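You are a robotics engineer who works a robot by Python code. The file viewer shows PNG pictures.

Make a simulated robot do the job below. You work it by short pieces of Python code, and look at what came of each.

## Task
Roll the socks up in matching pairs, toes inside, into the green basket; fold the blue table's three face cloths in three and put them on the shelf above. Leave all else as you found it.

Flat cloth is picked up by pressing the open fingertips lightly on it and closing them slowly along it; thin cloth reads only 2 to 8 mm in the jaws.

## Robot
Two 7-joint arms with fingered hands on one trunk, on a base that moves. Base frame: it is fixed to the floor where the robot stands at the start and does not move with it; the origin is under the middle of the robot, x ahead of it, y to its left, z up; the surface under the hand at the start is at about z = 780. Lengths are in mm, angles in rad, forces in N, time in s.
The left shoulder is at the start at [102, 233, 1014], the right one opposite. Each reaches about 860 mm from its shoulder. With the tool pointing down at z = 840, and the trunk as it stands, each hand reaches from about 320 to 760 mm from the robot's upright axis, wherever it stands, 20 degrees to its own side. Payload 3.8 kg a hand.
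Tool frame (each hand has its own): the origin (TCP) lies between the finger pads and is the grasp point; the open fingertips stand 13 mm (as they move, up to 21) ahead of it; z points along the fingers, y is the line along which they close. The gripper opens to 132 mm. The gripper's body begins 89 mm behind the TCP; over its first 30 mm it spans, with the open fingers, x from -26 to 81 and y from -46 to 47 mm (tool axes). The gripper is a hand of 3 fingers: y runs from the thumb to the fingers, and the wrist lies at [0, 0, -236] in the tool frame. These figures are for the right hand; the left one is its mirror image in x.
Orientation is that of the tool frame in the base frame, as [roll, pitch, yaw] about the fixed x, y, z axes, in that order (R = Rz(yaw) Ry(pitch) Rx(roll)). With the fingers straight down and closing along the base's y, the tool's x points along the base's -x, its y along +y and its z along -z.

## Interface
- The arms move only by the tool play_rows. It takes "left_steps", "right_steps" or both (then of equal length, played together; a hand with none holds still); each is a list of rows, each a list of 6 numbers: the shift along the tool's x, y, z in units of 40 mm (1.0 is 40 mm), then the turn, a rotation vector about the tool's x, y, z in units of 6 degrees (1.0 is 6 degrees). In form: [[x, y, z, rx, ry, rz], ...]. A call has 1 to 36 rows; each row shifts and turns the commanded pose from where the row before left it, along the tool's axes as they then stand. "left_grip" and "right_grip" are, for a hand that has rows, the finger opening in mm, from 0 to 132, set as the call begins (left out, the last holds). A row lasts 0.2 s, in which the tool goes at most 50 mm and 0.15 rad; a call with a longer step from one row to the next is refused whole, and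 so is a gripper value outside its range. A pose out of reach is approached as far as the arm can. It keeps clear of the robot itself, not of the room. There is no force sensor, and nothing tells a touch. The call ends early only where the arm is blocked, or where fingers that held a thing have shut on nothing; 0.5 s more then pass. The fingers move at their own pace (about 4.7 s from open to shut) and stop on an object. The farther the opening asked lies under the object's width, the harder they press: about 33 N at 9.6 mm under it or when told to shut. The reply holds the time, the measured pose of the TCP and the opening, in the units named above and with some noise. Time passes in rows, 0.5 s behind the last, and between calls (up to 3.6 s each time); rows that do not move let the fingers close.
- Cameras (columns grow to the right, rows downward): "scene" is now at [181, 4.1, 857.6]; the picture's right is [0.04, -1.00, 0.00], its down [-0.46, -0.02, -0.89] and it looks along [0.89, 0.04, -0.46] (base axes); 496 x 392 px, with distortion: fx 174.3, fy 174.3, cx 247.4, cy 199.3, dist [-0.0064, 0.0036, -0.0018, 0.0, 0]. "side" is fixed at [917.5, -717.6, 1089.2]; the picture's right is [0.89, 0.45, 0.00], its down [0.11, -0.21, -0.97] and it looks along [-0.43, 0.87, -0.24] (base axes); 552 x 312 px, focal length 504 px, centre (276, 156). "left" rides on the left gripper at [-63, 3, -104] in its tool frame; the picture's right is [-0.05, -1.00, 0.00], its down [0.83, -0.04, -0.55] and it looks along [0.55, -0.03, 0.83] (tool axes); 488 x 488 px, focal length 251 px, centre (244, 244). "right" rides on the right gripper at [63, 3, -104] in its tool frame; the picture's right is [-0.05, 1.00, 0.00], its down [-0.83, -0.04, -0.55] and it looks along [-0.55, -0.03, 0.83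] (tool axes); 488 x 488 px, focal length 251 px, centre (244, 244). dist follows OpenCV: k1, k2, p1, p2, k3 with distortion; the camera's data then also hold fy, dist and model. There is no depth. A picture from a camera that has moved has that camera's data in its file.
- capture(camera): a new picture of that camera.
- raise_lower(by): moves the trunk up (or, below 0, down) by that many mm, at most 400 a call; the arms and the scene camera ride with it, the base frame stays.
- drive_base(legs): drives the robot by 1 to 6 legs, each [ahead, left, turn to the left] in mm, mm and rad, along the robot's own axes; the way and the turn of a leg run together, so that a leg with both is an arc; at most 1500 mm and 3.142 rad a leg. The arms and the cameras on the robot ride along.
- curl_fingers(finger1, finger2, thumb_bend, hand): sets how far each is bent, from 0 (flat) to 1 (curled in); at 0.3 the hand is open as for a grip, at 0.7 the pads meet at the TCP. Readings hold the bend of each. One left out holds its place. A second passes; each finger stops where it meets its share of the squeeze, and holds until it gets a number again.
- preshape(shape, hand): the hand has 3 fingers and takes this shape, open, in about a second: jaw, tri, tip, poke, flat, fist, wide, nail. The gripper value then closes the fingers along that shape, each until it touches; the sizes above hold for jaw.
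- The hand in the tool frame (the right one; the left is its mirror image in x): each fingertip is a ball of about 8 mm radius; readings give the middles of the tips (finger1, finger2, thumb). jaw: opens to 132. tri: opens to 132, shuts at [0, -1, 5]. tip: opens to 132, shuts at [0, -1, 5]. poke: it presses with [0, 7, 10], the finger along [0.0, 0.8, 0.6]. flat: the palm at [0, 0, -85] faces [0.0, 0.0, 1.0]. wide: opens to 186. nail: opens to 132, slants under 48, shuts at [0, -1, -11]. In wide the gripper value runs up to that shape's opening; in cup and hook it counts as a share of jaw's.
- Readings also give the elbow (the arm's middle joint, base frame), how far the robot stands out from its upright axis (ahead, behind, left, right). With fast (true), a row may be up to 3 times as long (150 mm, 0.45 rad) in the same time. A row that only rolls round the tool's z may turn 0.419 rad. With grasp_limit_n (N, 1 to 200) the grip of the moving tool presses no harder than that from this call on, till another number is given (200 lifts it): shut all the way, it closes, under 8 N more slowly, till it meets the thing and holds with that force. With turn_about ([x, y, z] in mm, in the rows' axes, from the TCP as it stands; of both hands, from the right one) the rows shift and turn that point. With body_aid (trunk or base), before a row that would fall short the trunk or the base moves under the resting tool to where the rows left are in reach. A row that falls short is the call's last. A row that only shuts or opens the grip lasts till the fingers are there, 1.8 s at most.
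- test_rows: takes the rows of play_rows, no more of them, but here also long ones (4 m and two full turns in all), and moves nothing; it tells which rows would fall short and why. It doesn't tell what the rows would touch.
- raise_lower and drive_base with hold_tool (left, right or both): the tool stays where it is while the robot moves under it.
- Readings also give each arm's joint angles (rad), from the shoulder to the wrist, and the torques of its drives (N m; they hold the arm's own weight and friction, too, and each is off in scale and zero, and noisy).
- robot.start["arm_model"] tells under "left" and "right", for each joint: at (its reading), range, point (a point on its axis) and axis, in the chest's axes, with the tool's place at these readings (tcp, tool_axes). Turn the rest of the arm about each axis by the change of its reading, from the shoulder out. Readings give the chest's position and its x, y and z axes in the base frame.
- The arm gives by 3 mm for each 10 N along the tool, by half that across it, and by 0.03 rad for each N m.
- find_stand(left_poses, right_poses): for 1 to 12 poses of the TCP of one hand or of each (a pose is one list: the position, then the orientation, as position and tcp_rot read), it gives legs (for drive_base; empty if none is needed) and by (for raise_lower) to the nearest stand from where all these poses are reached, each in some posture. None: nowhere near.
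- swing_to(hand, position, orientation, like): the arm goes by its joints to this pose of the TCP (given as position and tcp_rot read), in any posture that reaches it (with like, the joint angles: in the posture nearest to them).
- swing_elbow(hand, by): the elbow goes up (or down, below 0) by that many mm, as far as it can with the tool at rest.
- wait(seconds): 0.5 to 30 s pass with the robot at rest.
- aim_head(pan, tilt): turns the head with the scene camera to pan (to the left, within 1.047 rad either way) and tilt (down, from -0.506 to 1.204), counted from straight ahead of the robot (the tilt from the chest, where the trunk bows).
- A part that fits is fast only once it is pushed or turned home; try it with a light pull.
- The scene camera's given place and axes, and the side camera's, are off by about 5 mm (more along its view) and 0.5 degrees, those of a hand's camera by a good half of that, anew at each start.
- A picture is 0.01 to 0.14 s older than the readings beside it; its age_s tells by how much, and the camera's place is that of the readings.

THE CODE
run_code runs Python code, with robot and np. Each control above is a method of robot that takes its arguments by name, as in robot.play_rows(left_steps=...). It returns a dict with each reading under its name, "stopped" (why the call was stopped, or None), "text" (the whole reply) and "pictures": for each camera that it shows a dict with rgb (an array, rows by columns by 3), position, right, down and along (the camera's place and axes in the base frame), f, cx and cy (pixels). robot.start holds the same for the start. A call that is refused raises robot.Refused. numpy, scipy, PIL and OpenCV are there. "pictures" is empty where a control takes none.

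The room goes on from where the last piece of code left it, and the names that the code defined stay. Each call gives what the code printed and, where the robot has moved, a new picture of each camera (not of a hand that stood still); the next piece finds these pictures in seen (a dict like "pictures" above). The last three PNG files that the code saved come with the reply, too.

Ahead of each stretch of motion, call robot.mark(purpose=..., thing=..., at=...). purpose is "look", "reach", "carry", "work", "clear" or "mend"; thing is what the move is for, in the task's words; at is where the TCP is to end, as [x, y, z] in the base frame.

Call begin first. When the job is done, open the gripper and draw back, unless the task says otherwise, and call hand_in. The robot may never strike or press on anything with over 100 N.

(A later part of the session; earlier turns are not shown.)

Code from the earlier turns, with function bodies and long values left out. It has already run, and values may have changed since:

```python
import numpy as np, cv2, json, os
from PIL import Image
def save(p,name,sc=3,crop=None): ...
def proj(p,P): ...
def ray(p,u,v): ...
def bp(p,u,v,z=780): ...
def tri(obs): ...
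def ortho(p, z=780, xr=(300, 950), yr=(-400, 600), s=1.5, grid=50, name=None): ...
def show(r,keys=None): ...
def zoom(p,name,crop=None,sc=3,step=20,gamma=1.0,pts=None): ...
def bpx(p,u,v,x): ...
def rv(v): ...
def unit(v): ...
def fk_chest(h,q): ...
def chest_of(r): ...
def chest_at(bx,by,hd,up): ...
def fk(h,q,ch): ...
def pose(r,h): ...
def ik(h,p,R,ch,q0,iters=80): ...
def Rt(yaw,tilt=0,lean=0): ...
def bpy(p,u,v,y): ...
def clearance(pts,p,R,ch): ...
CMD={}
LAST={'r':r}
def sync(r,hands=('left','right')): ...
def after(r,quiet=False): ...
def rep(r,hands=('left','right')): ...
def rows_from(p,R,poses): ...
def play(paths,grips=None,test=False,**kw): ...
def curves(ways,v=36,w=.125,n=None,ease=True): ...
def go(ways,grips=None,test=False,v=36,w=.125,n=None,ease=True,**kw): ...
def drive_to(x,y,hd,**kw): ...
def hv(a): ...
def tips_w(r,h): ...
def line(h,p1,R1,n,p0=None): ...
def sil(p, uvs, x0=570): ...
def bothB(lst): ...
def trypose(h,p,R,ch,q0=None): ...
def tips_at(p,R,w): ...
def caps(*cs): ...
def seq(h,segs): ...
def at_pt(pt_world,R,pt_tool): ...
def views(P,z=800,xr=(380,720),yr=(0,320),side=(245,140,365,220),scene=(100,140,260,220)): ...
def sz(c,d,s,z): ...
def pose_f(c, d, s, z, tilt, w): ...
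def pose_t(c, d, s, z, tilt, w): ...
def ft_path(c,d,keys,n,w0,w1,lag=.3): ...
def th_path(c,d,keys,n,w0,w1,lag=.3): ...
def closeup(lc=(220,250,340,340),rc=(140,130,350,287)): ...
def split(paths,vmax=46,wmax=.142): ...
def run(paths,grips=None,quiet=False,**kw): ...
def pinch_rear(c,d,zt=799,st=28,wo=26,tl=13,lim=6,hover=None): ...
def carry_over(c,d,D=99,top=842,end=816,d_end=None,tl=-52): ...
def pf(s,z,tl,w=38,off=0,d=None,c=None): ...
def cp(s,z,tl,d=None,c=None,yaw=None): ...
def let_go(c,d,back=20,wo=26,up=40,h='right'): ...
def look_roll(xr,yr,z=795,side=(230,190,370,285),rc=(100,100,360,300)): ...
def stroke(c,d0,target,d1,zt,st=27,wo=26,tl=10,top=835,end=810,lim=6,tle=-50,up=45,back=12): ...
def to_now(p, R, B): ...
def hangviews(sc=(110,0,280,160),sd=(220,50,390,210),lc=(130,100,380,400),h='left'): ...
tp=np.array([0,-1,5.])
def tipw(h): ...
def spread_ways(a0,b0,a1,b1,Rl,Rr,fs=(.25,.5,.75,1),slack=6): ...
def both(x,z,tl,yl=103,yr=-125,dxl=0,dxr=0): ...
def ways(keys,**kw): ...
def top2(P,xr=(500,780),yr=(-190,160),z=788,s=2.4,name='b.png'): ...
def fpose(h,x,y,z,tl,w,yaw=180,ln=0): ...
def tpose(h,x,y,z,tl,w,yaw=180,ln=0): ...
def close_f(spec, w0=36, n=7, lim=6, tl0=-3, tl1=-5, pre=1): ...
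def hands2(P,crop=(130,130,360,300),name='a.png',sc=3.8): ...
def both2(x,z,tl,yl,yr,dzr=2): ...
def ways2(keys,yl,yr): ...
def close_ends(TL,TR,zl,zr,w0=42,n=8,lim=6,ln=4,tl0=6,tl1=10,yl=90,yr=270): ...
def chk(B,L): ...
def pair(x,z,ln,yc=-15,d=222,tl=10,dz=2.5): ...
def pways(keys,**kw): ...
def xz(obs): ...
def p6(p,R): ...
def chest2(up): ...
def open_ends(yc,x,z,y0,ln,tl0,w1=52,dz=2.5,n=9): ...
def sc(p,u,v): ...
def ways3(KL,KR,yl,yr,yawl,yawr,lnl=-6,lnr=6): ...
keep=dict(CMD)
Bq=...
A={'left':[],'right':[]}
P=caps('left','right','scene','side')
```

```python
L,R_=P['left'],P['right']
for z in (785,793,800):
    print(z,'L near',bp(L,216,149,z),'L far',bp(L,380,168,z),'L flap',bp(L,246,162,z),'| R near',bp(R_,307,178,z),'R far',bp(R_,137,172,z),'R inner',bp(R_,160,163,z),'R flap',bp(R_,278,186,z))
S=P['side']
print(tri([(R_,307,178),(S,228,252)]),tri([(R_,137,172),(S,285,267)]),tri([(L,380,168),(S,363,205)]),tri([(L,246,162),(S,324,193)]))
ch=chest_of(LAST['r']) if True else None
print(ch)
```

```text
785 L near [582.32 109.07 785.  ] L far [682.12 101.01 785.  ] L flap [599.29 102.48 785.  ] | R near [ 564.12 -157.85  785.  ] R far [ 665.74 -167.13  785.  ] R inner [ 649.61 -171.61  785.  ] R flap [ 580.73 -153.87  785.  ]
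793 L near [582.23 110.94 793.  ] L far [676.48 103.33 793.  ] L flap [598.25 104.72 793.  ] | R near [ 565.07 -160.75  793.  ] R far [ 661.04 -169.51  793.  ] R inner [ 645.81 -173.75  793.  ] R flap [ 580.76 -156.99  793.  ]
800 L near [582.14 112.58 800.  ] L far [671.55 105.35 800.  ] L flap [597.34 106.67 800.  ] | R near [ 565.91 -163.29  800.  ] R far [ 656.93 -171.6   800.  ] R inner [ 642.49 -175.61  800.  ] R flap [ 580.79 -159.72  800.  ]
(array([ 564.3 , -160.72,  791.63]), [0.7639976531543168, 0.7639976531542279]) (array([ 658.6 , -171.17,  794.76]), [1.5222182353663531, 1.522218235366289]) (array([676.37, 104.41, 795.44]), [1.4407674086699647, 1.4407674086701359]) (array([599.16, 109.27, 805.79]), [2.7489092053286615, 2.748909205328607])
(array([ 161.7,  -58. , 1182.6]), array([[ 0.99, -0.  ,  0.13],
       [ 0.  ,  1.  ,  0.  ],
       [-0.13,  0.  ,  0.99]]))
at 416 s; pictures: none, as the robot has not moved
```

```python
for yc in (-112,-100,170,185,200):
    for ln in (12,20,30,40):
        for tl in (10,20):
            a,b=pair(853,1165,ln,yc=yc,d=224,tl=tl)
            o=[trypose(h,*p,ch) for h,p in (('left',a),('right',b))]
            print(yc,ln,tl,[ (round(x[1],1),np.round(x[2]).tolist()) for x in o], np.round(o[0][0],1),np.round(o[1][0],1))
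```

```text
-112 12 10 [(np.float64(24.1), 179.0), (np.float64(8.7), 232.0)] [ 2.   0.2 -1.2  0.1 -1.4  1.6 -1.3] [ 2.   0.5 -1.4  0.3 -1.3  1.6 -1.3]
-112 12 20 [(np.float64(13.4), 189.0), (np.float64(3.6), 232.0)] [ 2.   0.3 -1.2  0.1 -1.3  1.6 -1.3] [ 1.9  0.5 -1.3  0.2 -1.2  1.6 -1.4]
-112 20 10 [(np.float64(0.0), 217.0), (np.float64(0.0), 262.0)] [ 2.   0.5 -1.3  0.6 -1.5  1.5 -1. ] [ 1.9  0.7 -1.3  0.8 -1.4  1.4 -1.1]
-112 20 20 [(np.float64(0.0), 234.0), (np.float64(0.0), 269.0)] [ 1.9  0.6 -1.2  0.7 -1.4  1.4 -0.9] [ 1.8  0.8 -1.2  0.8 -1.3  1.4 -1.1]
-112 30 10 [(np.float64(0.0), 245.0), (np.float64(0.0), 281.0)] [ 1.9  0.6 -1.3  1.  -1.6  1.3 -0.7] [ 1.9  0.9 -1.3  1.1 -1.6  1.3 -0.9]
-112 30 20 [(np.float64(0.0), 254.0), (np.float64(0.0), 285.0)] [ 1.8  0.7 -1.2  1.1 -1.6  1.2 -0.7] [ 1.8  0.9 -1.2  1.1 -1.5  1.2 -0.9]
-112 40 10 [(np.float64(0.0), 259.0), (np.float64(0.0), 292.0)] [ 1.9  0.7 -1.3  1.3 -1.8  1.2 -0.5] [ 1.8  1.  -1.3  1.4 -1.7  1.1 -0.6]
-112 40 20 [(np.float64(0.0), 265.0), (np.float64(0.0), 295.0)] [ 1.8  0.8 -1.2  1.3 -1.8  1.1 -0.5] [ 1.7  1.  -1.2  1.4 -1.7  1.1 -0.6]
-100 12 10 [(np.float64(21.5), 182.0), (np.float64(8.5), 209.0)] [ 2.   0.3 -1.2  0.1 -1.4  1.6 -1.3] [ 2.   0.4 -1.4  0.1 -1.3  1.6 -1.4]
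-100 12 20 [(np.float64(11.5), 192.0), (np.float64(3.5), 223.0)] [ 2.   0.3 -1.2  0.1 -1.3  1.6 -1.3] [ 2.   0.5 -1.3  0.2 -1.2  1.6 -1.4]
-100 20 10 [(np.float64(0.0), 224.0), (np.float64(0.0), 259.0)] [ 2.   0.5 -1.3  0.6 -1.5  1.5 -1. ] [ 1.9  0.7 -1.3  0.8 -1.4  1.4 -1.1]
-100 20 20 [(np.float64(0.0), 238.0), (np.float64(0.0), 266.0)] [ 1.9  0.6 -1.2  0.7 -1.4  1.4 -1. ] [ 1.8  0.8 -1.2  0.8 -1.3  1.4 -1.1]
-100 30 10 [(np.float64(0.0), 250.0), (np.float64(0.0), 278.0)] [ 1.9  0.7 -1.3  1.  -1.6  1.3 -0.7] [ 1.9  0.9 -1.3  1.1 -1.6  1.3 -0.8]
-100 30 20 [(np.float64(0.0), 257.0), (np.float64(0.0), 283.0)] [ 1.8  0.7 -1.2  1.1 -1.6  1.2 -0.7] [ 1.8  0.9 -1.2  1.1 -1.5  1.2 -0.8]
-100 40 10 [(np.float64(0.0), 263.0), (np.float64(0.0), 289.0)] [ 1.9  0.8 -1.3  1.3 -1.8  1.2 -0.5] [ 1.8  1.  -1.3  1.4 -1.8  1.2 -0.6]
-100 40 20 [(np.float64(0.0), 268.0), (np.float64(0.0), 293.0)] [ 1.8  0.8 -1.2  1.3 -1.8  1.1 -0.5] [ 1.7  1.  -1.2  1.4 -1.7  1.1 -0.6]
170 12 10 [(np.float64(25.9), 253.0), (np.float64(83.3), 160.0)] [ 1.9  0.7 -1.2  0.1 -1.5  1.7 -1.7] [ 2.   0.1 -1.3  0.4 -1.4  1.5 -0.9]
170 12 20 [(np.float64(32.8), 261.0), (np.float64(63.4), 167.0)] [ 1.9  0.7 -1.2  0.1 -1.4  1.7 -1.7] [ 2.   0.2 -1.2  0.4 -1.3  1.4 -0.9]
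170 20 10 [(np.float64(0.0), 280.0), (np.float64(54.3), 156.0)] [ 1.8  0.9 -1.2  0.5 -1.4  1.5 -1.5] [ 2.1  0.1 -1.3  0.4 -1.5  1.4 -0.9]
170 20 20 [(np.float64(0.0), 275.0), (np.float64(34.8), 163.0)] [ 1.8  0.9 -1.1  0.3 -1.3  1.6 -1.6] [ 2.   0.2 -1.2  0.4 -1.4  1.3 -0.9]
170 30 10 [(np.float64(0.0), 303.0), (np.float64(20.9), 156.0)] [ 1.7  1.1 -1.2  1.  -1.5  1.3 -1.2] [ 2.1  0.1 -1.3  0.4 -1.6  1.3 -0.8]
170 30 20 [(np.float64(0.0), 302.0), (np.float64(0.0), 160.0)] [ 1.7  1.1 -1.1  0.9 -1.4  1.3 -1.3] [ 2.   0.1 -1.2  0.4 -1.6  1.2 -0.8]
170 40 10 [(np.float64(0.0), 313.0), (np.float64(0.0), 169.0)] [ 1.6  1.2 -1.1  1.3 -1.6  1.1 -1.1] [ 2.   0.2 -1.4  0.6 -1.8  1.2 -0.5]
170 40 20 [(np.float64(0.0), 312.0), (np.float64(0.0), 192.0)] [ 1.5  1.2 -1.   1.2 -1.5  1.1 -1.1] [ 2.   0.3 -1.3  0.8 -1.8  1.1 -0.4]
185 12 10 [(np.float64(29.2), 258.0), (np.float64(90.3), 157.0)] [ 1.9  0.7 -1.2  0.1 -1.5  1.7 -1.7] [ 2.1  0.1 -1.3  0.4 -1.4  1.5 -0.9]
185 12 20 [(np.float64(37.1), 265.0), (np.float64(69.7), 163.0)] [ 1.9  0.8 -1.2  0.1 -1.4  1.7 -1.7] [ 2.   0.2 -1.2  0.4 -1.3  1.4 -0.9]
185 20 10 [(np.float64(0.0), 279.0), (np.float64(61.9), 152.0)] [ 1.8  0.9 -1.2  0.4 -1.4  1.5 -1.5] [ 2.1  0.1 -1.3  0.4 -1.5  1.4 -0.8]
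185 20 20 [(np.float64(3.0), 269.0), (np.float64(41.8), 160.0)] [ 1.8  0.8 -1.2  0.2 -1.3  1.6 -1.7] [ 2.   0.1 -1.2  0.4 -1.4  1.3 -0.8]
185 30 10 [(np.float64(0.0), 303.0), (np.float64(29.0), 152.0)] [ 1.7  1.1 -1.2  1.  -1.5  1.3 -1.3] [ 2.1  0.1 -1.3  0.4 -1.6  1.3 -0.7]
185 30 20 [(np.float64(0.0), 303.0), (np.float64(4.3), 132.0)] [ 1.7  1.1 -1.1  0.9 -1.4  1.3 -1.3] [ 2.1  0.  -1.2  0.1 -1.5  1.2 -0.9]
185 40 10 [(np.float64(0.0), 314.0), (np.float64(0.0), 152.0)] [ 1.6  1.2 -1.1  1.2 -1.6  1.1 -1.1] [ 2.1  0.1 -1.4  0.5 -1.7  1.2 -0.6]
185 40 20 [(np.float64(0.0), 313.0), (np.float64(0.0), 181.0)] [ 1.5  1.2 -1.   1.2 -1.5  1.1 -1.2] [ 2.   0.3 -1.3  0.8 -1.8  1.1 -0.4]
200 12 10 [(np.float64(32.9), 262.0), (np.float64(97.7), 153.0)] [ 1.9  0.7 -1.2  0.1 -1.5  1.7 -1.7] [ 2.1  0.1 -1.3  0.4 -1.4  1.5 -0.9]
200 12 20 [(np.float64(41.8), 269.0), (np.float64(76.4), 159.0)] [ 1.9  0.8 -1.2  0.1 -1.4  1.7 -1.7] [ 2.   0.1 -1.2  0.4 -1.4  1.4 -0.9]
200 20 10 [(np.float64(0.0), 274.0), (np.float64(69.7), 148.0)] [ 1.9  0.8 -1.2  0.3 -1.4  1.6 -1.6] [ 2.1  0.1 -1.3  0.4 -1.5  1.4 -0.8]
200 20 20 [(np.float64(8.6), 267.0), (np.float64(49.2), 156.0)] [ 1.9  0.8 -1.2  0.1 -1.3  1.6 -1.7] [ 2.   0.1 -1.2  0.4 -1.5  1.3 -0.8]
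200 30 10 [(np.float64(0.0), 304.0), (np.float64(37.3), 149.0)] [ 1.7  1.1 -1.1  0.9 -1.5  1.3 -1.3] [ 2.1  0.1 -1.3  0.4 -1.6  1.3 -0.7]
200 30 20 [(np.float64(0.0), 303.0), (np.float64(16.6), 155.0)] [ 1.7  1.1 -1.1  0.8 -1.3  1.3 -1.4] [ 2.   0.1 -1.3  0.4 -1.5  1.2 -0.7]
200 40 10 [(np.float64(0.0), 314.0), (np.float64(0.2), 117.0)] [ 1.6  1.2 -1.1  1.2 -1.6  1.1 -1.2] [ 2.1 -0.1 -1.3  0.2 -1.7  1.1 -0.8]
200 40 20 [(np.float64(0.0), 314.0), (np.float64(0.0), 169.0)] [ 1.5  1.3 -1.   1.2 -1.4  1.1 -1.2] [ 2.   0.2 -1.3  0.7 -1.7  1.1 -0.4]
at 416 s; pictures: none, as the robot has not moved
```

```python
TL=(630,60);TR=(619,-118)
robot.mark(purpose='reach',thing='purple face cloth',at=[631,90,795])
W={'left':[tpose('left',632,73,832,6,52,145,1.5),tpose('left',*TL,820,6,42,92,4),tpose('left',*TL,806,6,42,87,4)],
   'right':[tpose('right',630,-136,834,6,52,212,-1.5),tpose('right',*TR,822,6,42,262,-4),tpose('right',*TR,809,6,42,267,-4)]}
A=curves(W,v=25,w=.135)
CM=dict(CMD)
for h,T,z,yw,ln in(('left',TL,793,87,4),('right',TR,796,267,-4)):
    A[h]+=[tpose(h,*T,z+d,6,42,yw,ln) for d in (8,3.5,0)]
print(len(A['left']))
r=run(A,{'left':42,'right':42})
print(tips_w(r,'left'),tips_w(r,'right'))
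P=caps('left','right','side')
hands2(P,crop=(100,110,390,400),sc=3)
zoom(P['side'],'c.png',crop=(160,130,420,312),sc=5,gamma=.7)
```

```text
17
left t 419.5 pos [631.7  89.7 795.5] err [ 0.41 -0.55  1.47] rot [ 0.14 -0.05 -0.19] w 42.0 tips [[-12.0, 29.1, 6.2], [12.1, 28.5, 5.1], [-0.2, -29.1, 4.0]] 
    q [1.623, 0.862, -1.925, 1.712, -1.581, 0.791, -0.45] tq [12.93, 3.57, 4.66, -0.35, 0.05, -0.1, -0.05] elb [494.0, 319.8, 1209.9]
right t 419.5 pos [ 616.7 -147.2  799.5] err [-0.42  1.02  2.47] rot [0.26 0.04 0.07] w 42.7 tips [[11.8, 29.2, 4.7], [-11.8, 29.2, 4.8], [0.3, -30.2, 4.2]] 
    q [1.794, 0.684, -2.103, 1.74, -1.541, 0.658, -0.145] tq [12.82, 2.43, 4.06, -0.23, 0.0, -0.17, -0.03] elb [516.9, -369.1, 1242.8]
[[645.48 117.42 787.07]
 [621.36 117.94 786.54]
 [630.74  60.35 794.66]] [[ 627.26 -176.41  792.48]
 [ 603.77 -174.96  790.73]
 [ 618.92 -116.8   798.65]]
at 419 s; pictures: scene, right, left, side, a.png, c.png
```

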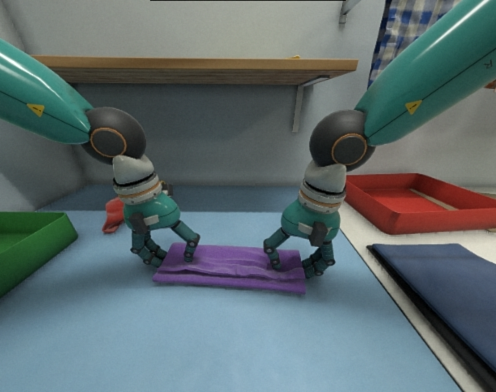

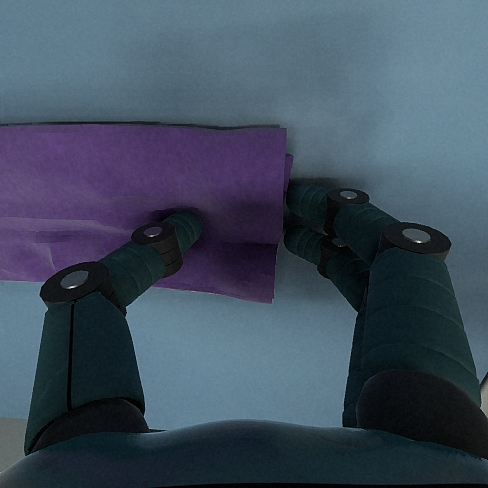

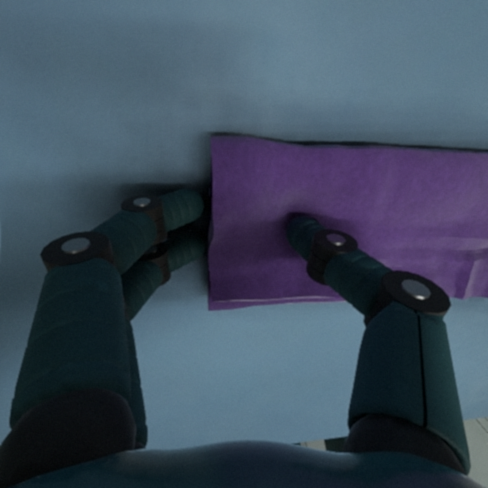

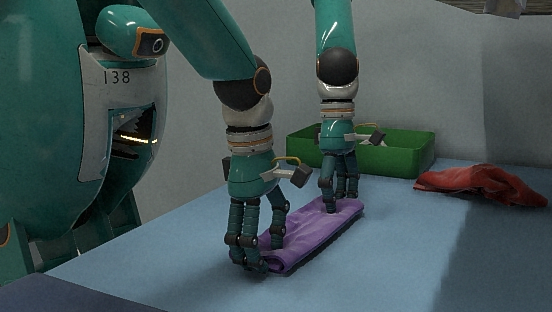

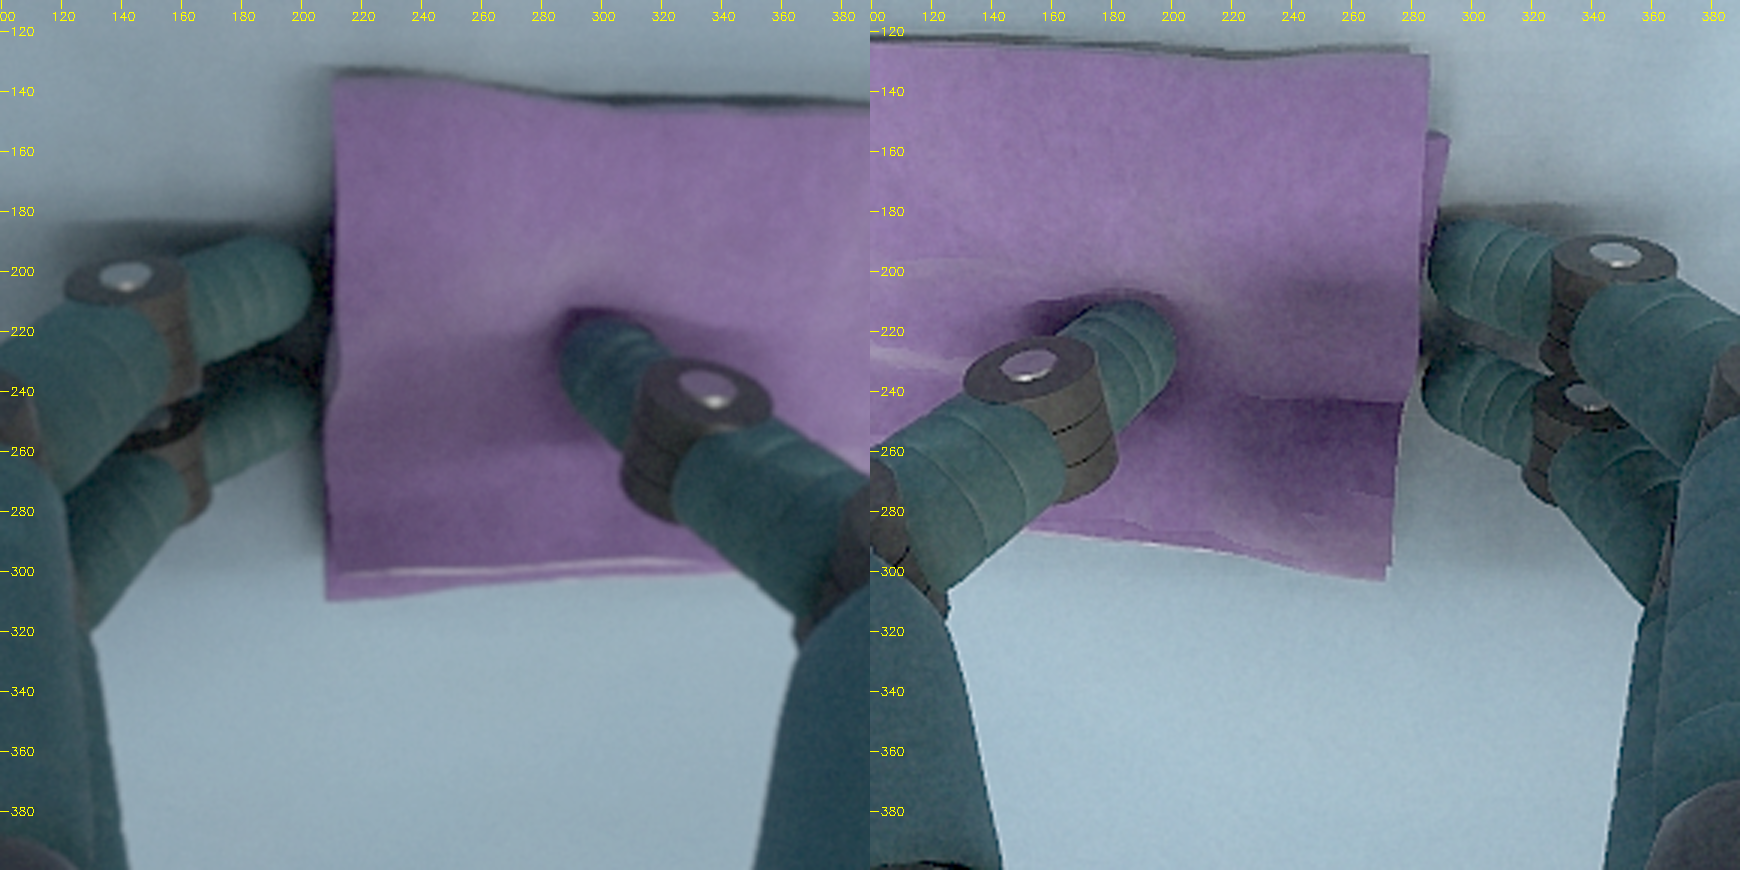

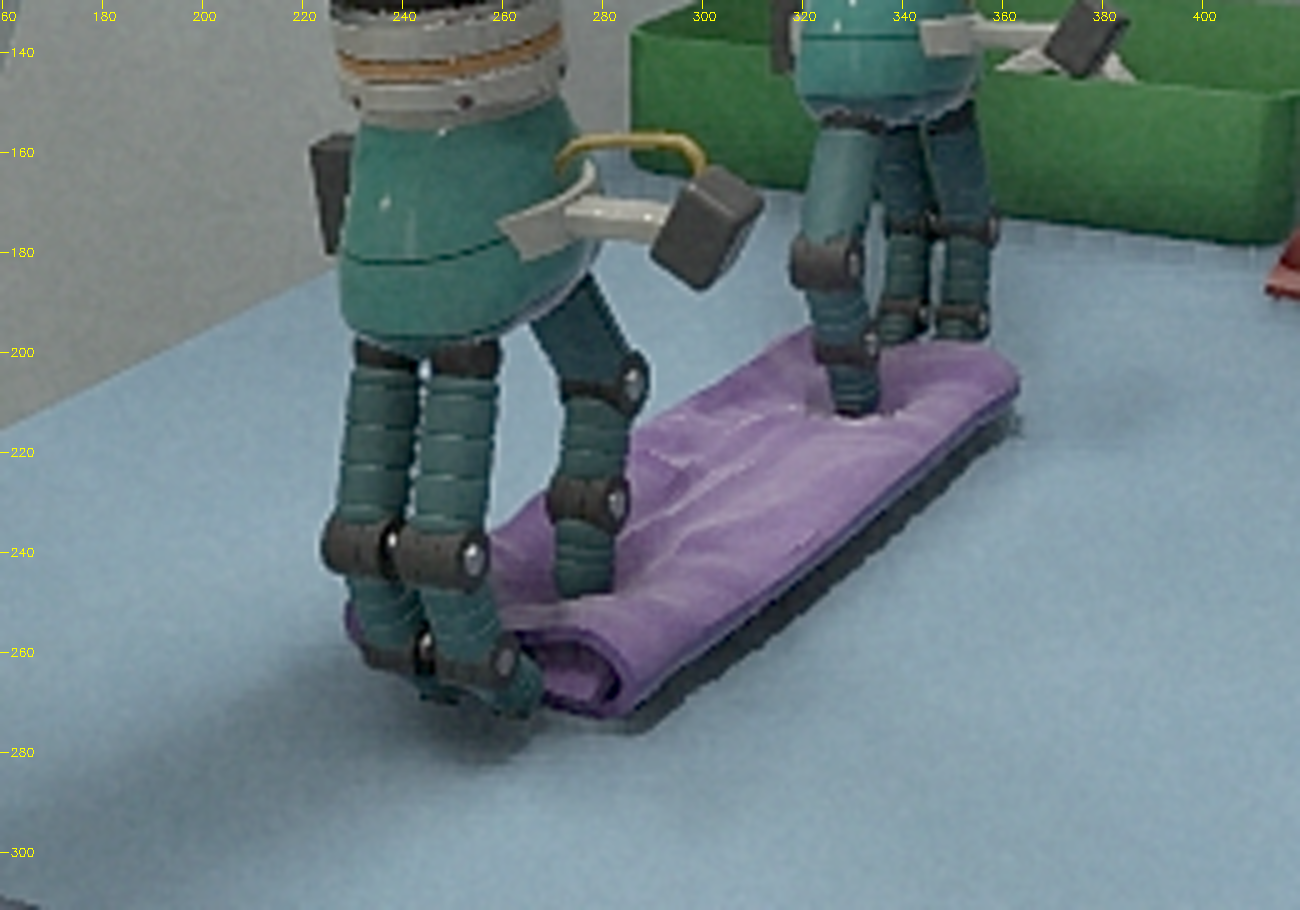

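```python
r=close_ends(TL,TR,793,796.5,yl=87,yr=267)
print(tips_w(r,'left'),tips_w(r,'right'))
P=caps('left','right','side')
hands2(P,crop=(100,110,390,400),sc=3)
zoom(P['side'],'c.png',crop=(160,130,420,312),sc=5,gamma=.7)
```

```text
left t 421.6 pos [631.1  72.7 796.4] err [0.79 1.14 1.18] rot [-0.26  0.23 -0.25] w 4.2 tips [[-11.6, 4.8, 7.0], [12.4, 8.3, 6.1], [0.4, -20.4, 4.7]] 
    q [1.604, 0.862, -1.894, 1.709, -1.553, 0.757, -0.473] tq [13.77, 3.31, 5.42, -0.1, -0.07, -0.29, 0.02] elb [494.1, 321.9, 1204.9]
right t 421.6 pos [ 618.2 -129.1  800.1] err [0.1  0.43 1.38] rot [ 0.26 -0.04  0.04] w 6.0 tips [[12.9, 6.0, 7.4], [-12.8, 9.4, 6.4], [-0.2, -21.9, 5.4]] 
    q [1.775, 0.689, -2.073, 1.735, -1.543, 0.616, -0.152] tq [14.04, 3.6, 4.42, 0.24, -0.14, -0.24, 0.01] elb [516.8, -372.0, 1237.0]
[[643.29  75.8  789.44]
 [619.47  80.27 788.2 ]
 [630.01  51.82 795.21]] [[ 631.31 -134.54  792.64]
 [ 605.47 -136.39  791.27]
 [ 619.56 -106.63  798.69]]
at 422 s; pictures: scene, right, left, side, a.png, c.png
```

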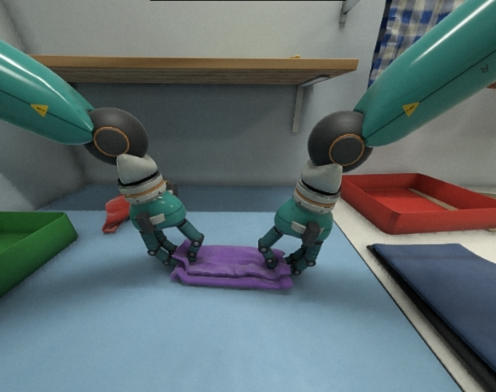

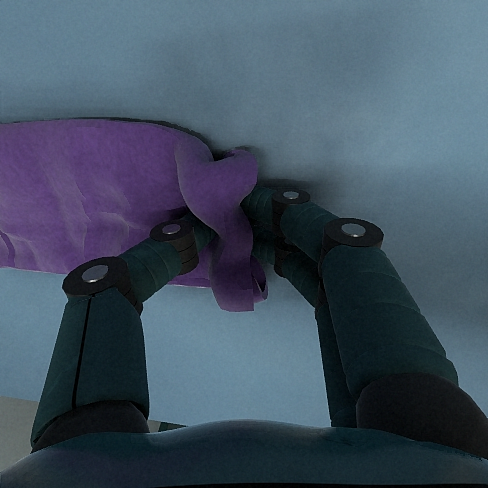

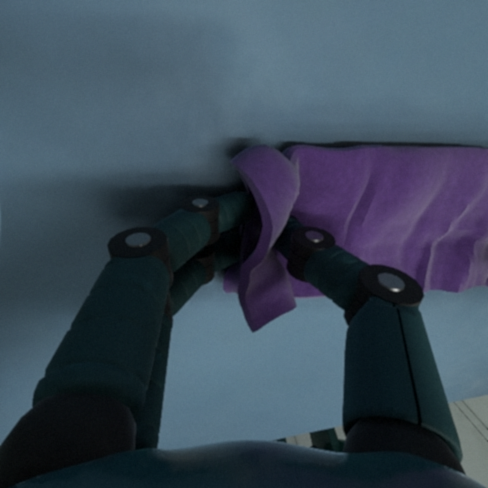

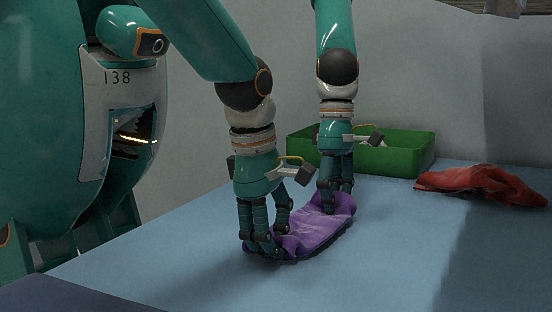

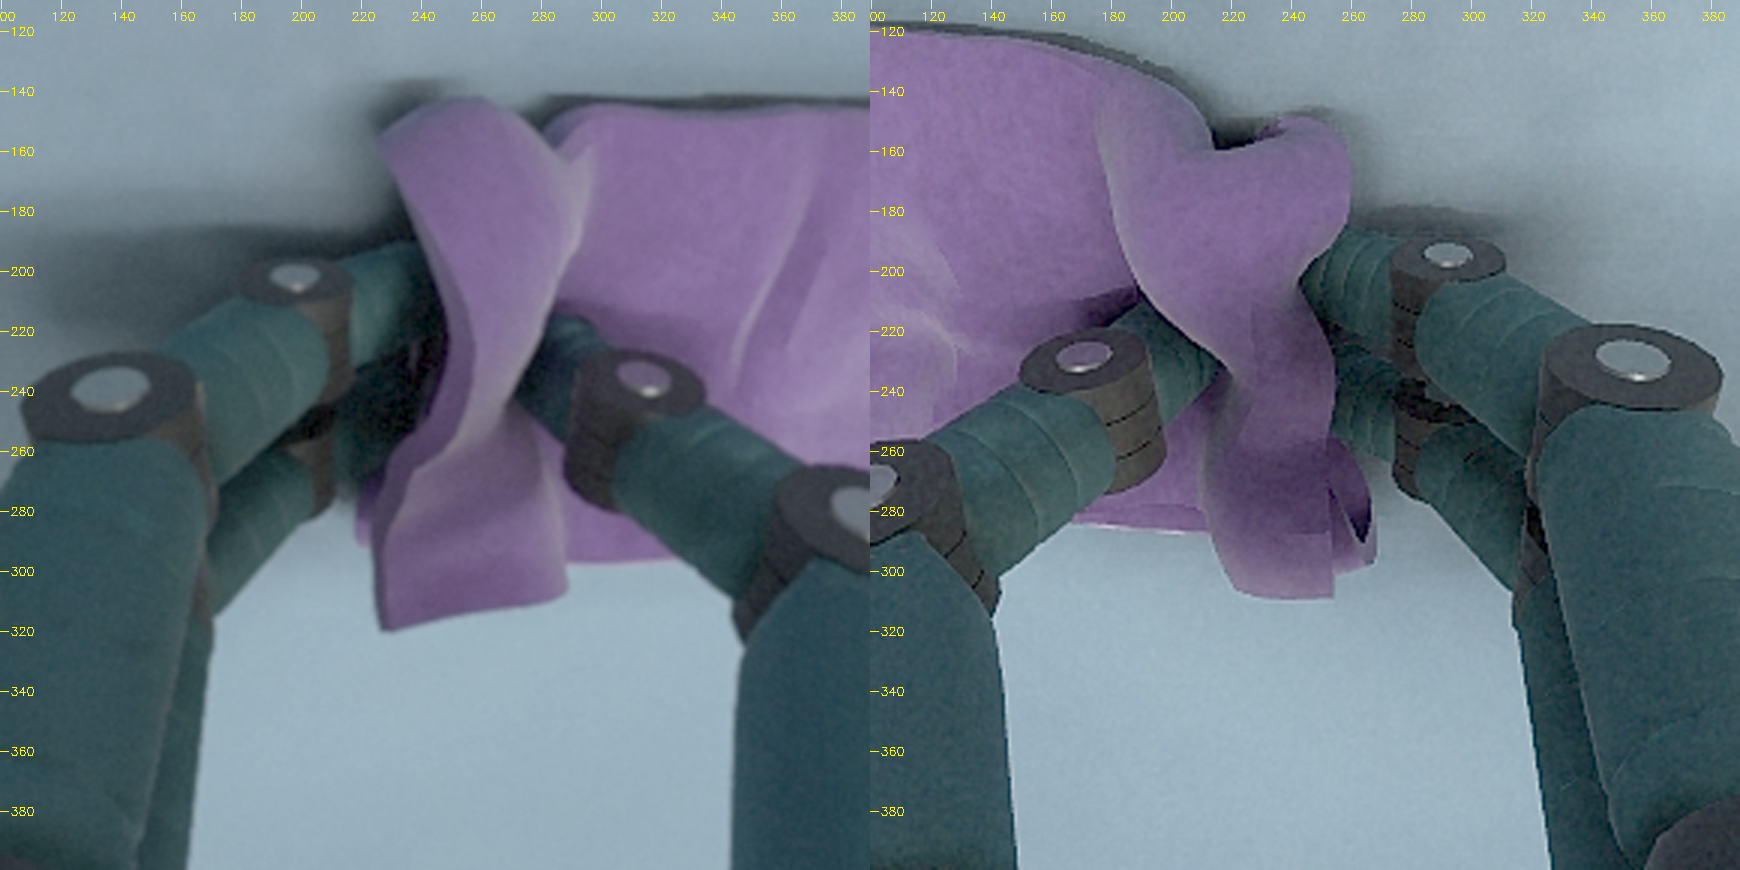

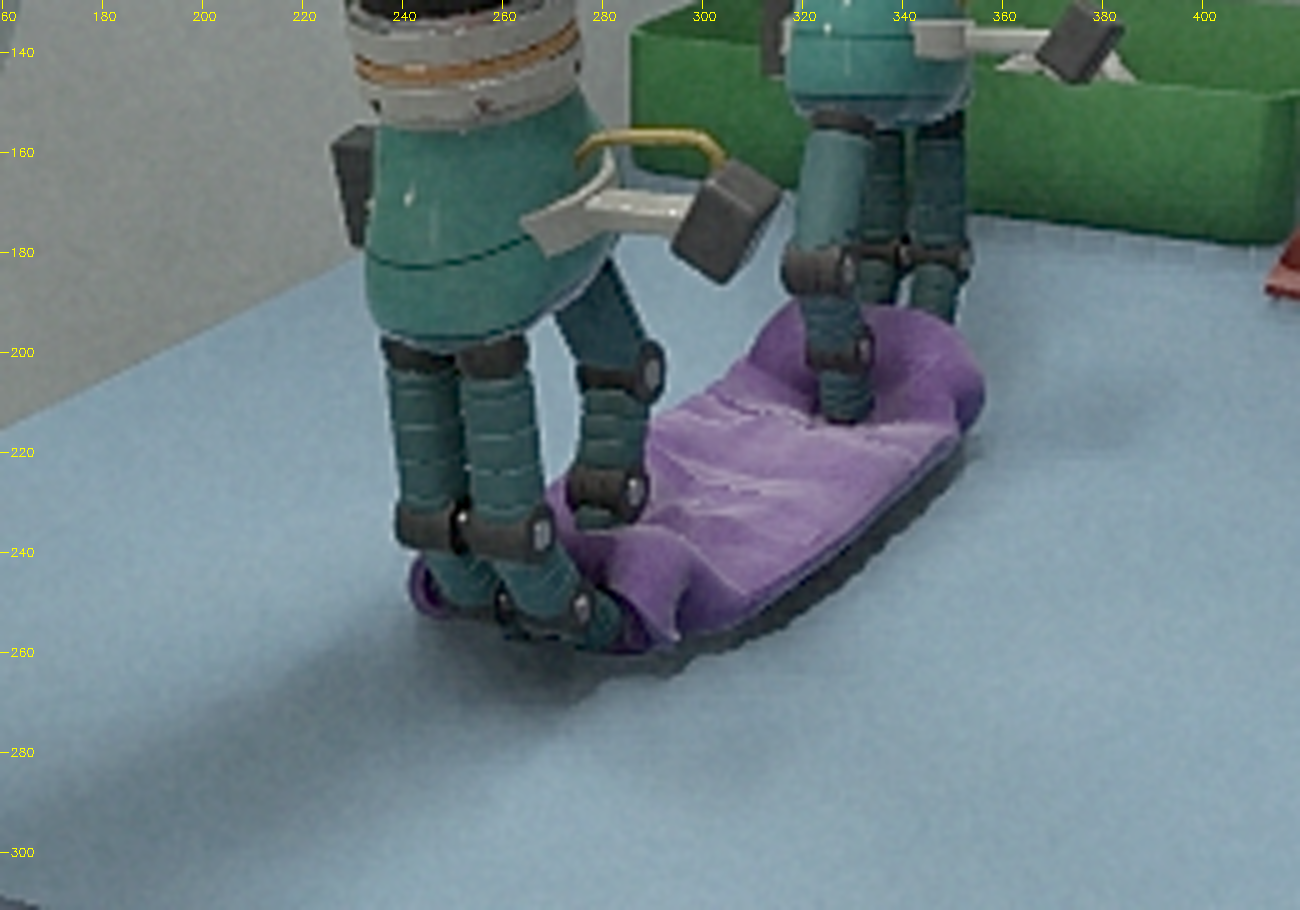

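```python
robot.mark(purpose='carry',thing='purple face cloth',at=[853,-5,1165])
pl,Rl=CMD['left'];pr,Rr=CMD['right']
a,b=pair(628,868,6,yc=-32,d=222,tl=10)
W={'left':[(pl+[0,2,16],Rl),(a[0]+[3,0,0],Rt(88,10,6))],'right':[(pr+[0,-2,16],Rr),(b[0]+[-3,0,0],Rt(268,10,-6))]}
A=curves(W,v=13)
r=run(A)
P=caps('left','right','side','scene')
hands2(P,crop=(100,110,390,400),sc=3)
Image.fromarray(np.hstack([zoom(P['side'],None,crop=(180,100,400,300),sc=4,gamma=.7),zoom(P['scene'],None,crop=(130,160,340,320),sc=5,gamma=.7)])).save('c.png')
```

```text
left t 424.3 pos [631.4  79.  869.2] err [0.4 0.  1.2] rot [-0.06  0.39 -0.13] w 4.4 tips [[-12.2, 3.6, 4.8], [12.3, 3.4, 5.4], [0.1, -19.2, 4.1]] 
    q [1.733, 0.981, -1.866, 1.845, -1.506, 0.829, -0.436] tq [14.14, 4.19, 6.08, -1.11, -0.12, -0.11, -0.04] elb [478.0, 342.0, 1253.0]
right t 424.3 pos [ 625.4 -142.8  870.5] err [0.4 0.2 0. ] rot [ 0.32 -0.13  0.3 ] w 6.1 tips [[12.0, 4.6, 6.3], [-11.9, 4.7, 4.6], [-0.2, -21.9, 5.4]] 
    q [1.902, 0.817, -2.046, 1.845, -1.461, 0.684, -0.211] tq [15.54, 3.97, 5.09, -0.71, -0.02, 0.1, -0.1] elb [500.0, -396.9, 1286.0]
at 424 s; pictures: scene, right, left, side, a.png, c.png
```

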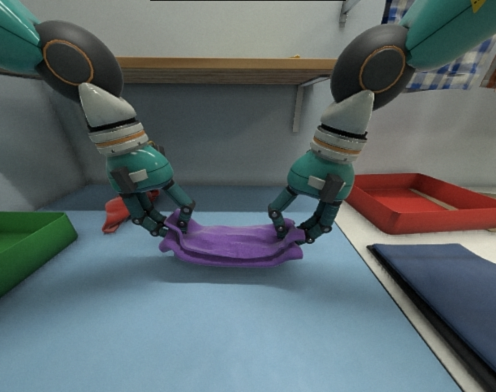

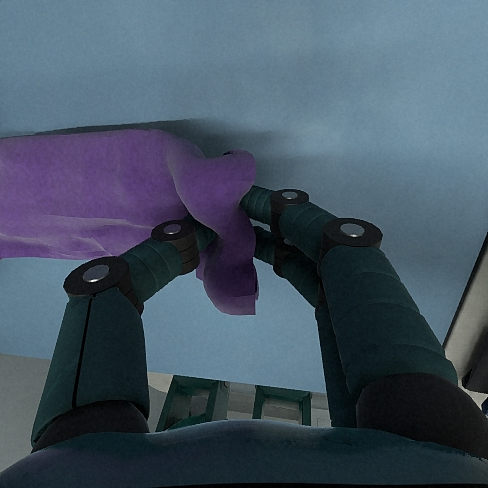

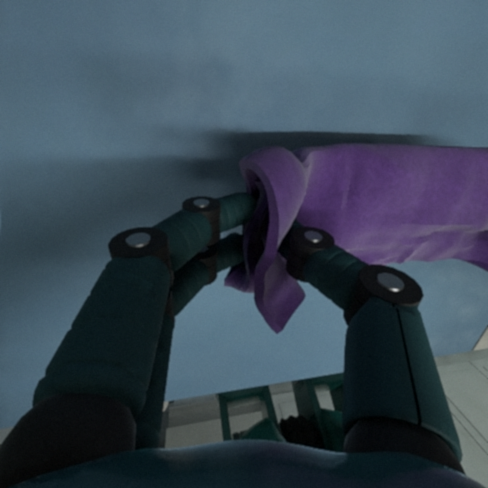

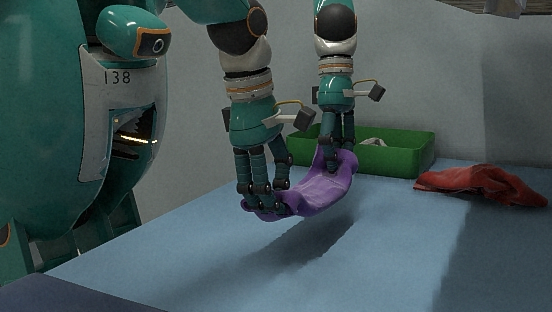

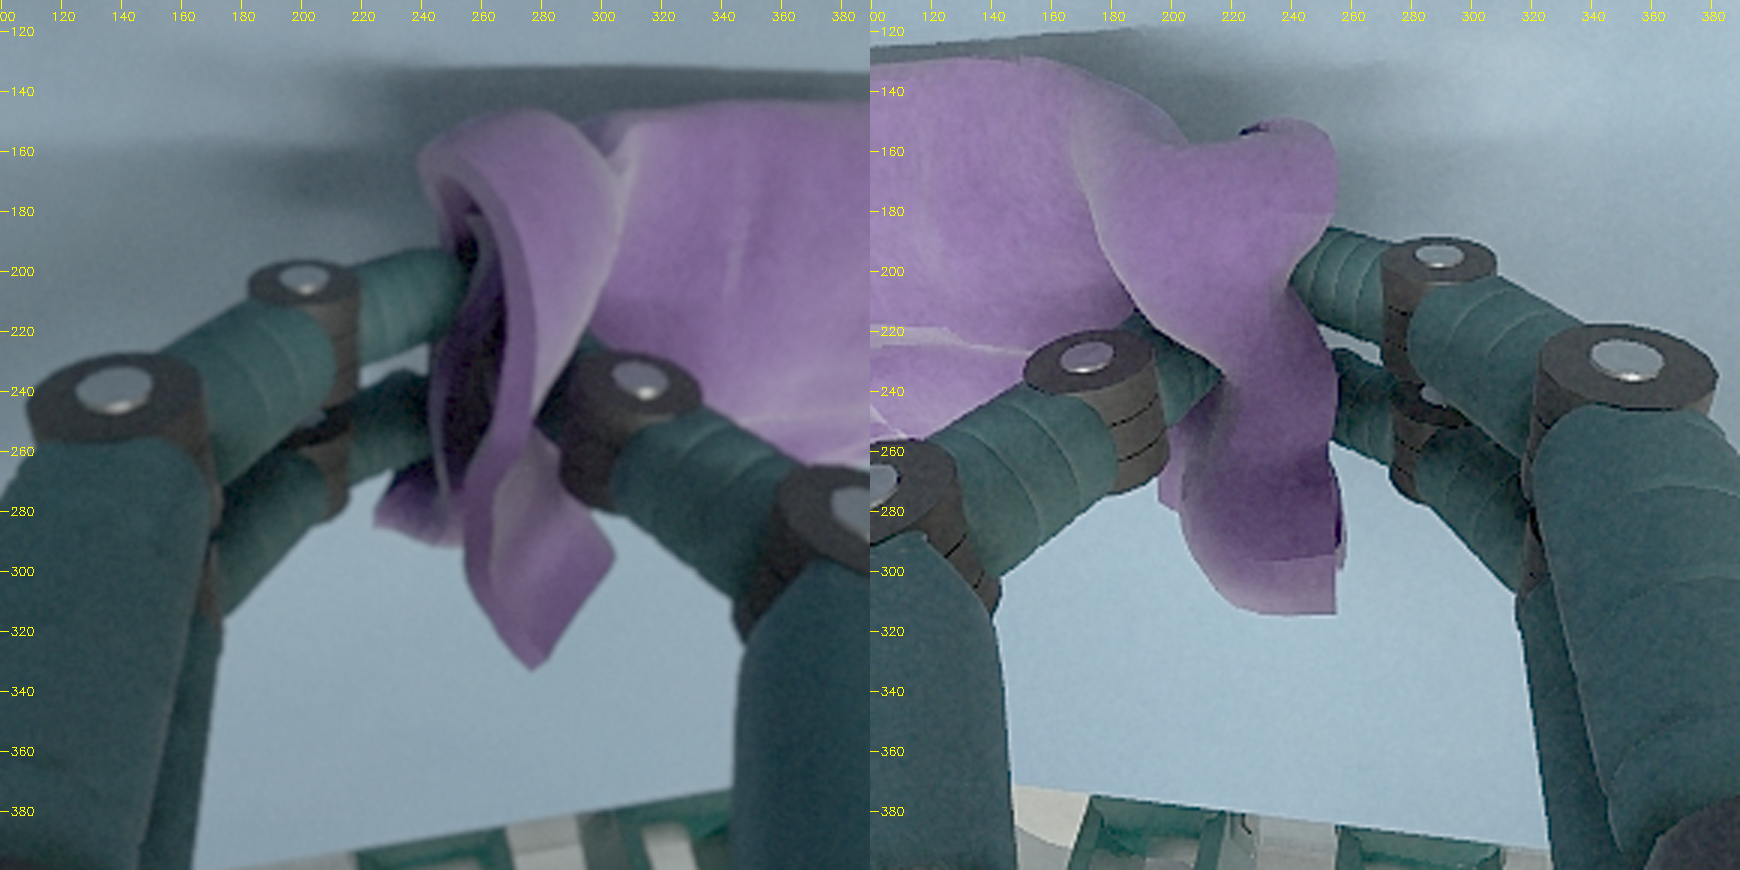

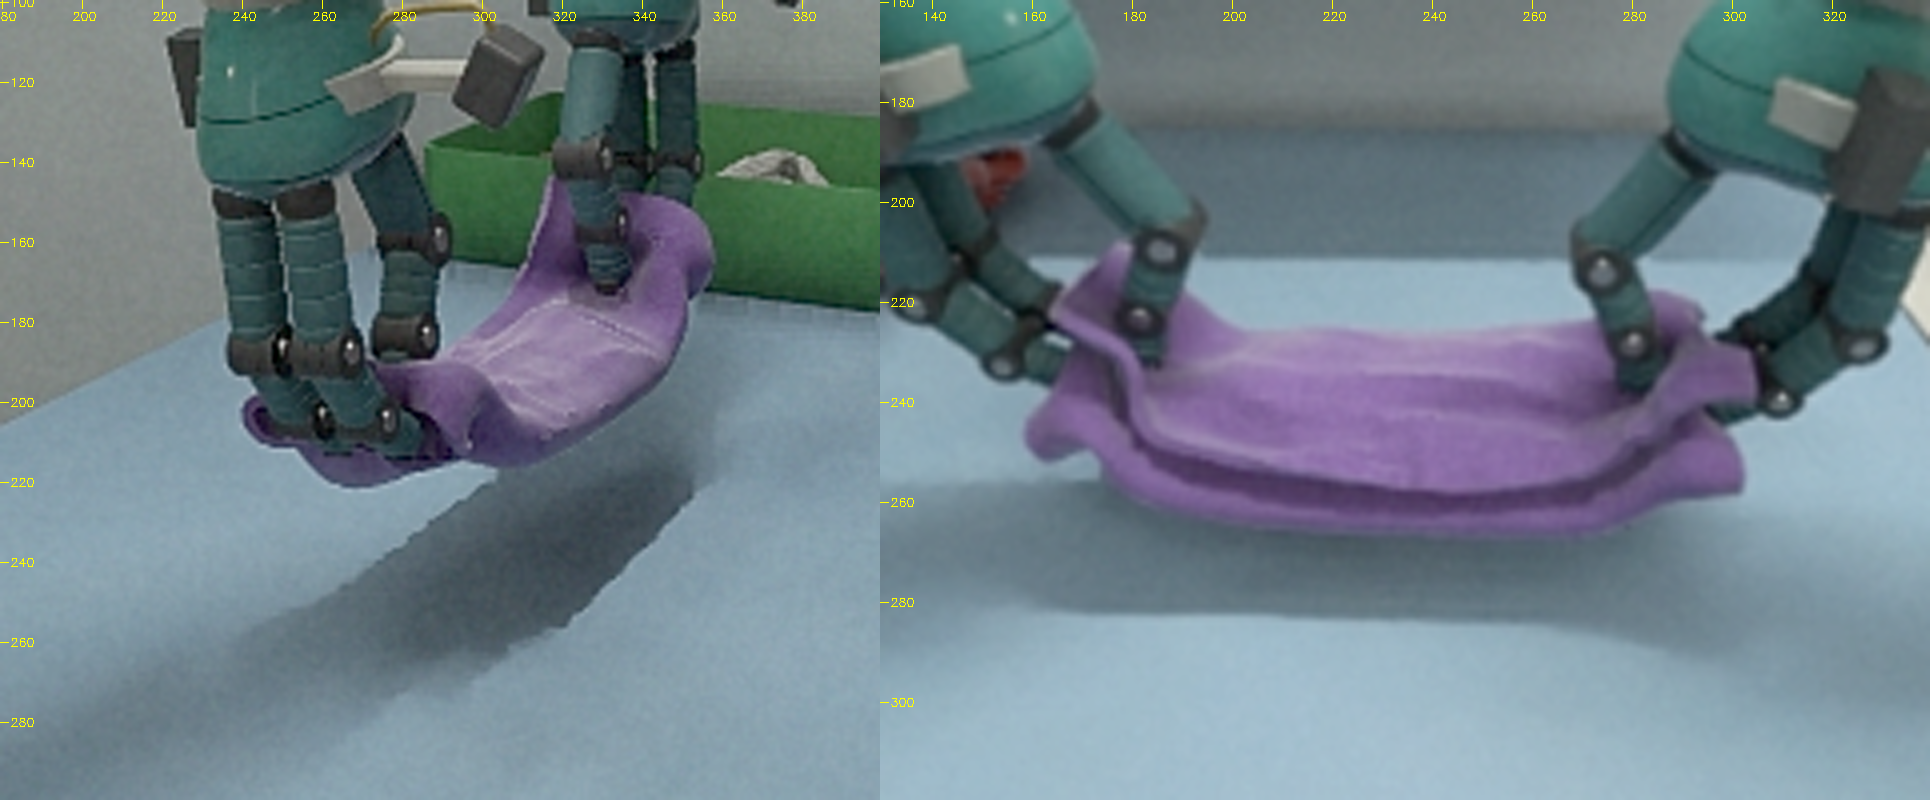

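```python
def pways2(keys,d=223):
    B=[pair(x,z,ln,yc=yc,d=d,tl=tl) for x,z,ln,yc,tl in keys];return {'left':[b[0] for b in B],'right':[b[1] for b in B]}
W=pways2([(640,1000,11,-55,11),(668,1145,19,-85,12),(715,1213,23,-100,13),(790,1222,24,-112,14),(848,1206,24,-117,14)])
A=curves(W,v=34)
print(len(A['left']))
r=run(A)
P=caps('left','right','side','scene')
top2(P,xr=(740,1060),yr=(-300,120),z=1150,s=2)
Image.fromarray(np.hstack([zoom(P[h],None,sc=1.8,gamma=.6) for h in('left','right')])).save('a.png')
zoom(P['scene'],'c.png',crop=(150,0,400,120),sc=5,gamma=.7)
```

```text
17
left t 428.2 pos [ 849.2   -6.  1206.2] err [ 1.2 -0.5  0.2] rot [0.01 0.19 0.1 ] w 4.2 tips [[-12.2, 3.6, 4.8], [12.3, 3.4, 5.4], [0.1, -18.9, 4.7]] 
    q [2.094, 0.555, -1.552, 0.684, -1.18, 1.314, -0.944] tq [16.89, 6.14, 3.74, -2.45, -0.43, -0.45, 0.05] elb [498.0, 180.0, 1339.0]
right t 428.2 pos [ 849.2 -229.5 1207.6] err [ 1.2 -1.  -0.9] rot [ 0.35 -0.17  0.19] w 6.1 tips [[12.0, 4.6, 6.3], [-11.9, 4.7, 4.6], [-0.2, -21.9, 5.4]] 
    q [2.119, 0.836, -1.747, 0.857, -0.998, 1.248, -1.096] tq [16.77, 4.34, 3.98, -2.32, -0.43, -0.4, 0.0] elb [478.1, -379.9, 1355.9]
at 428 s; pictures: scene, right, left, side, b.png, a.png, c.png
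```

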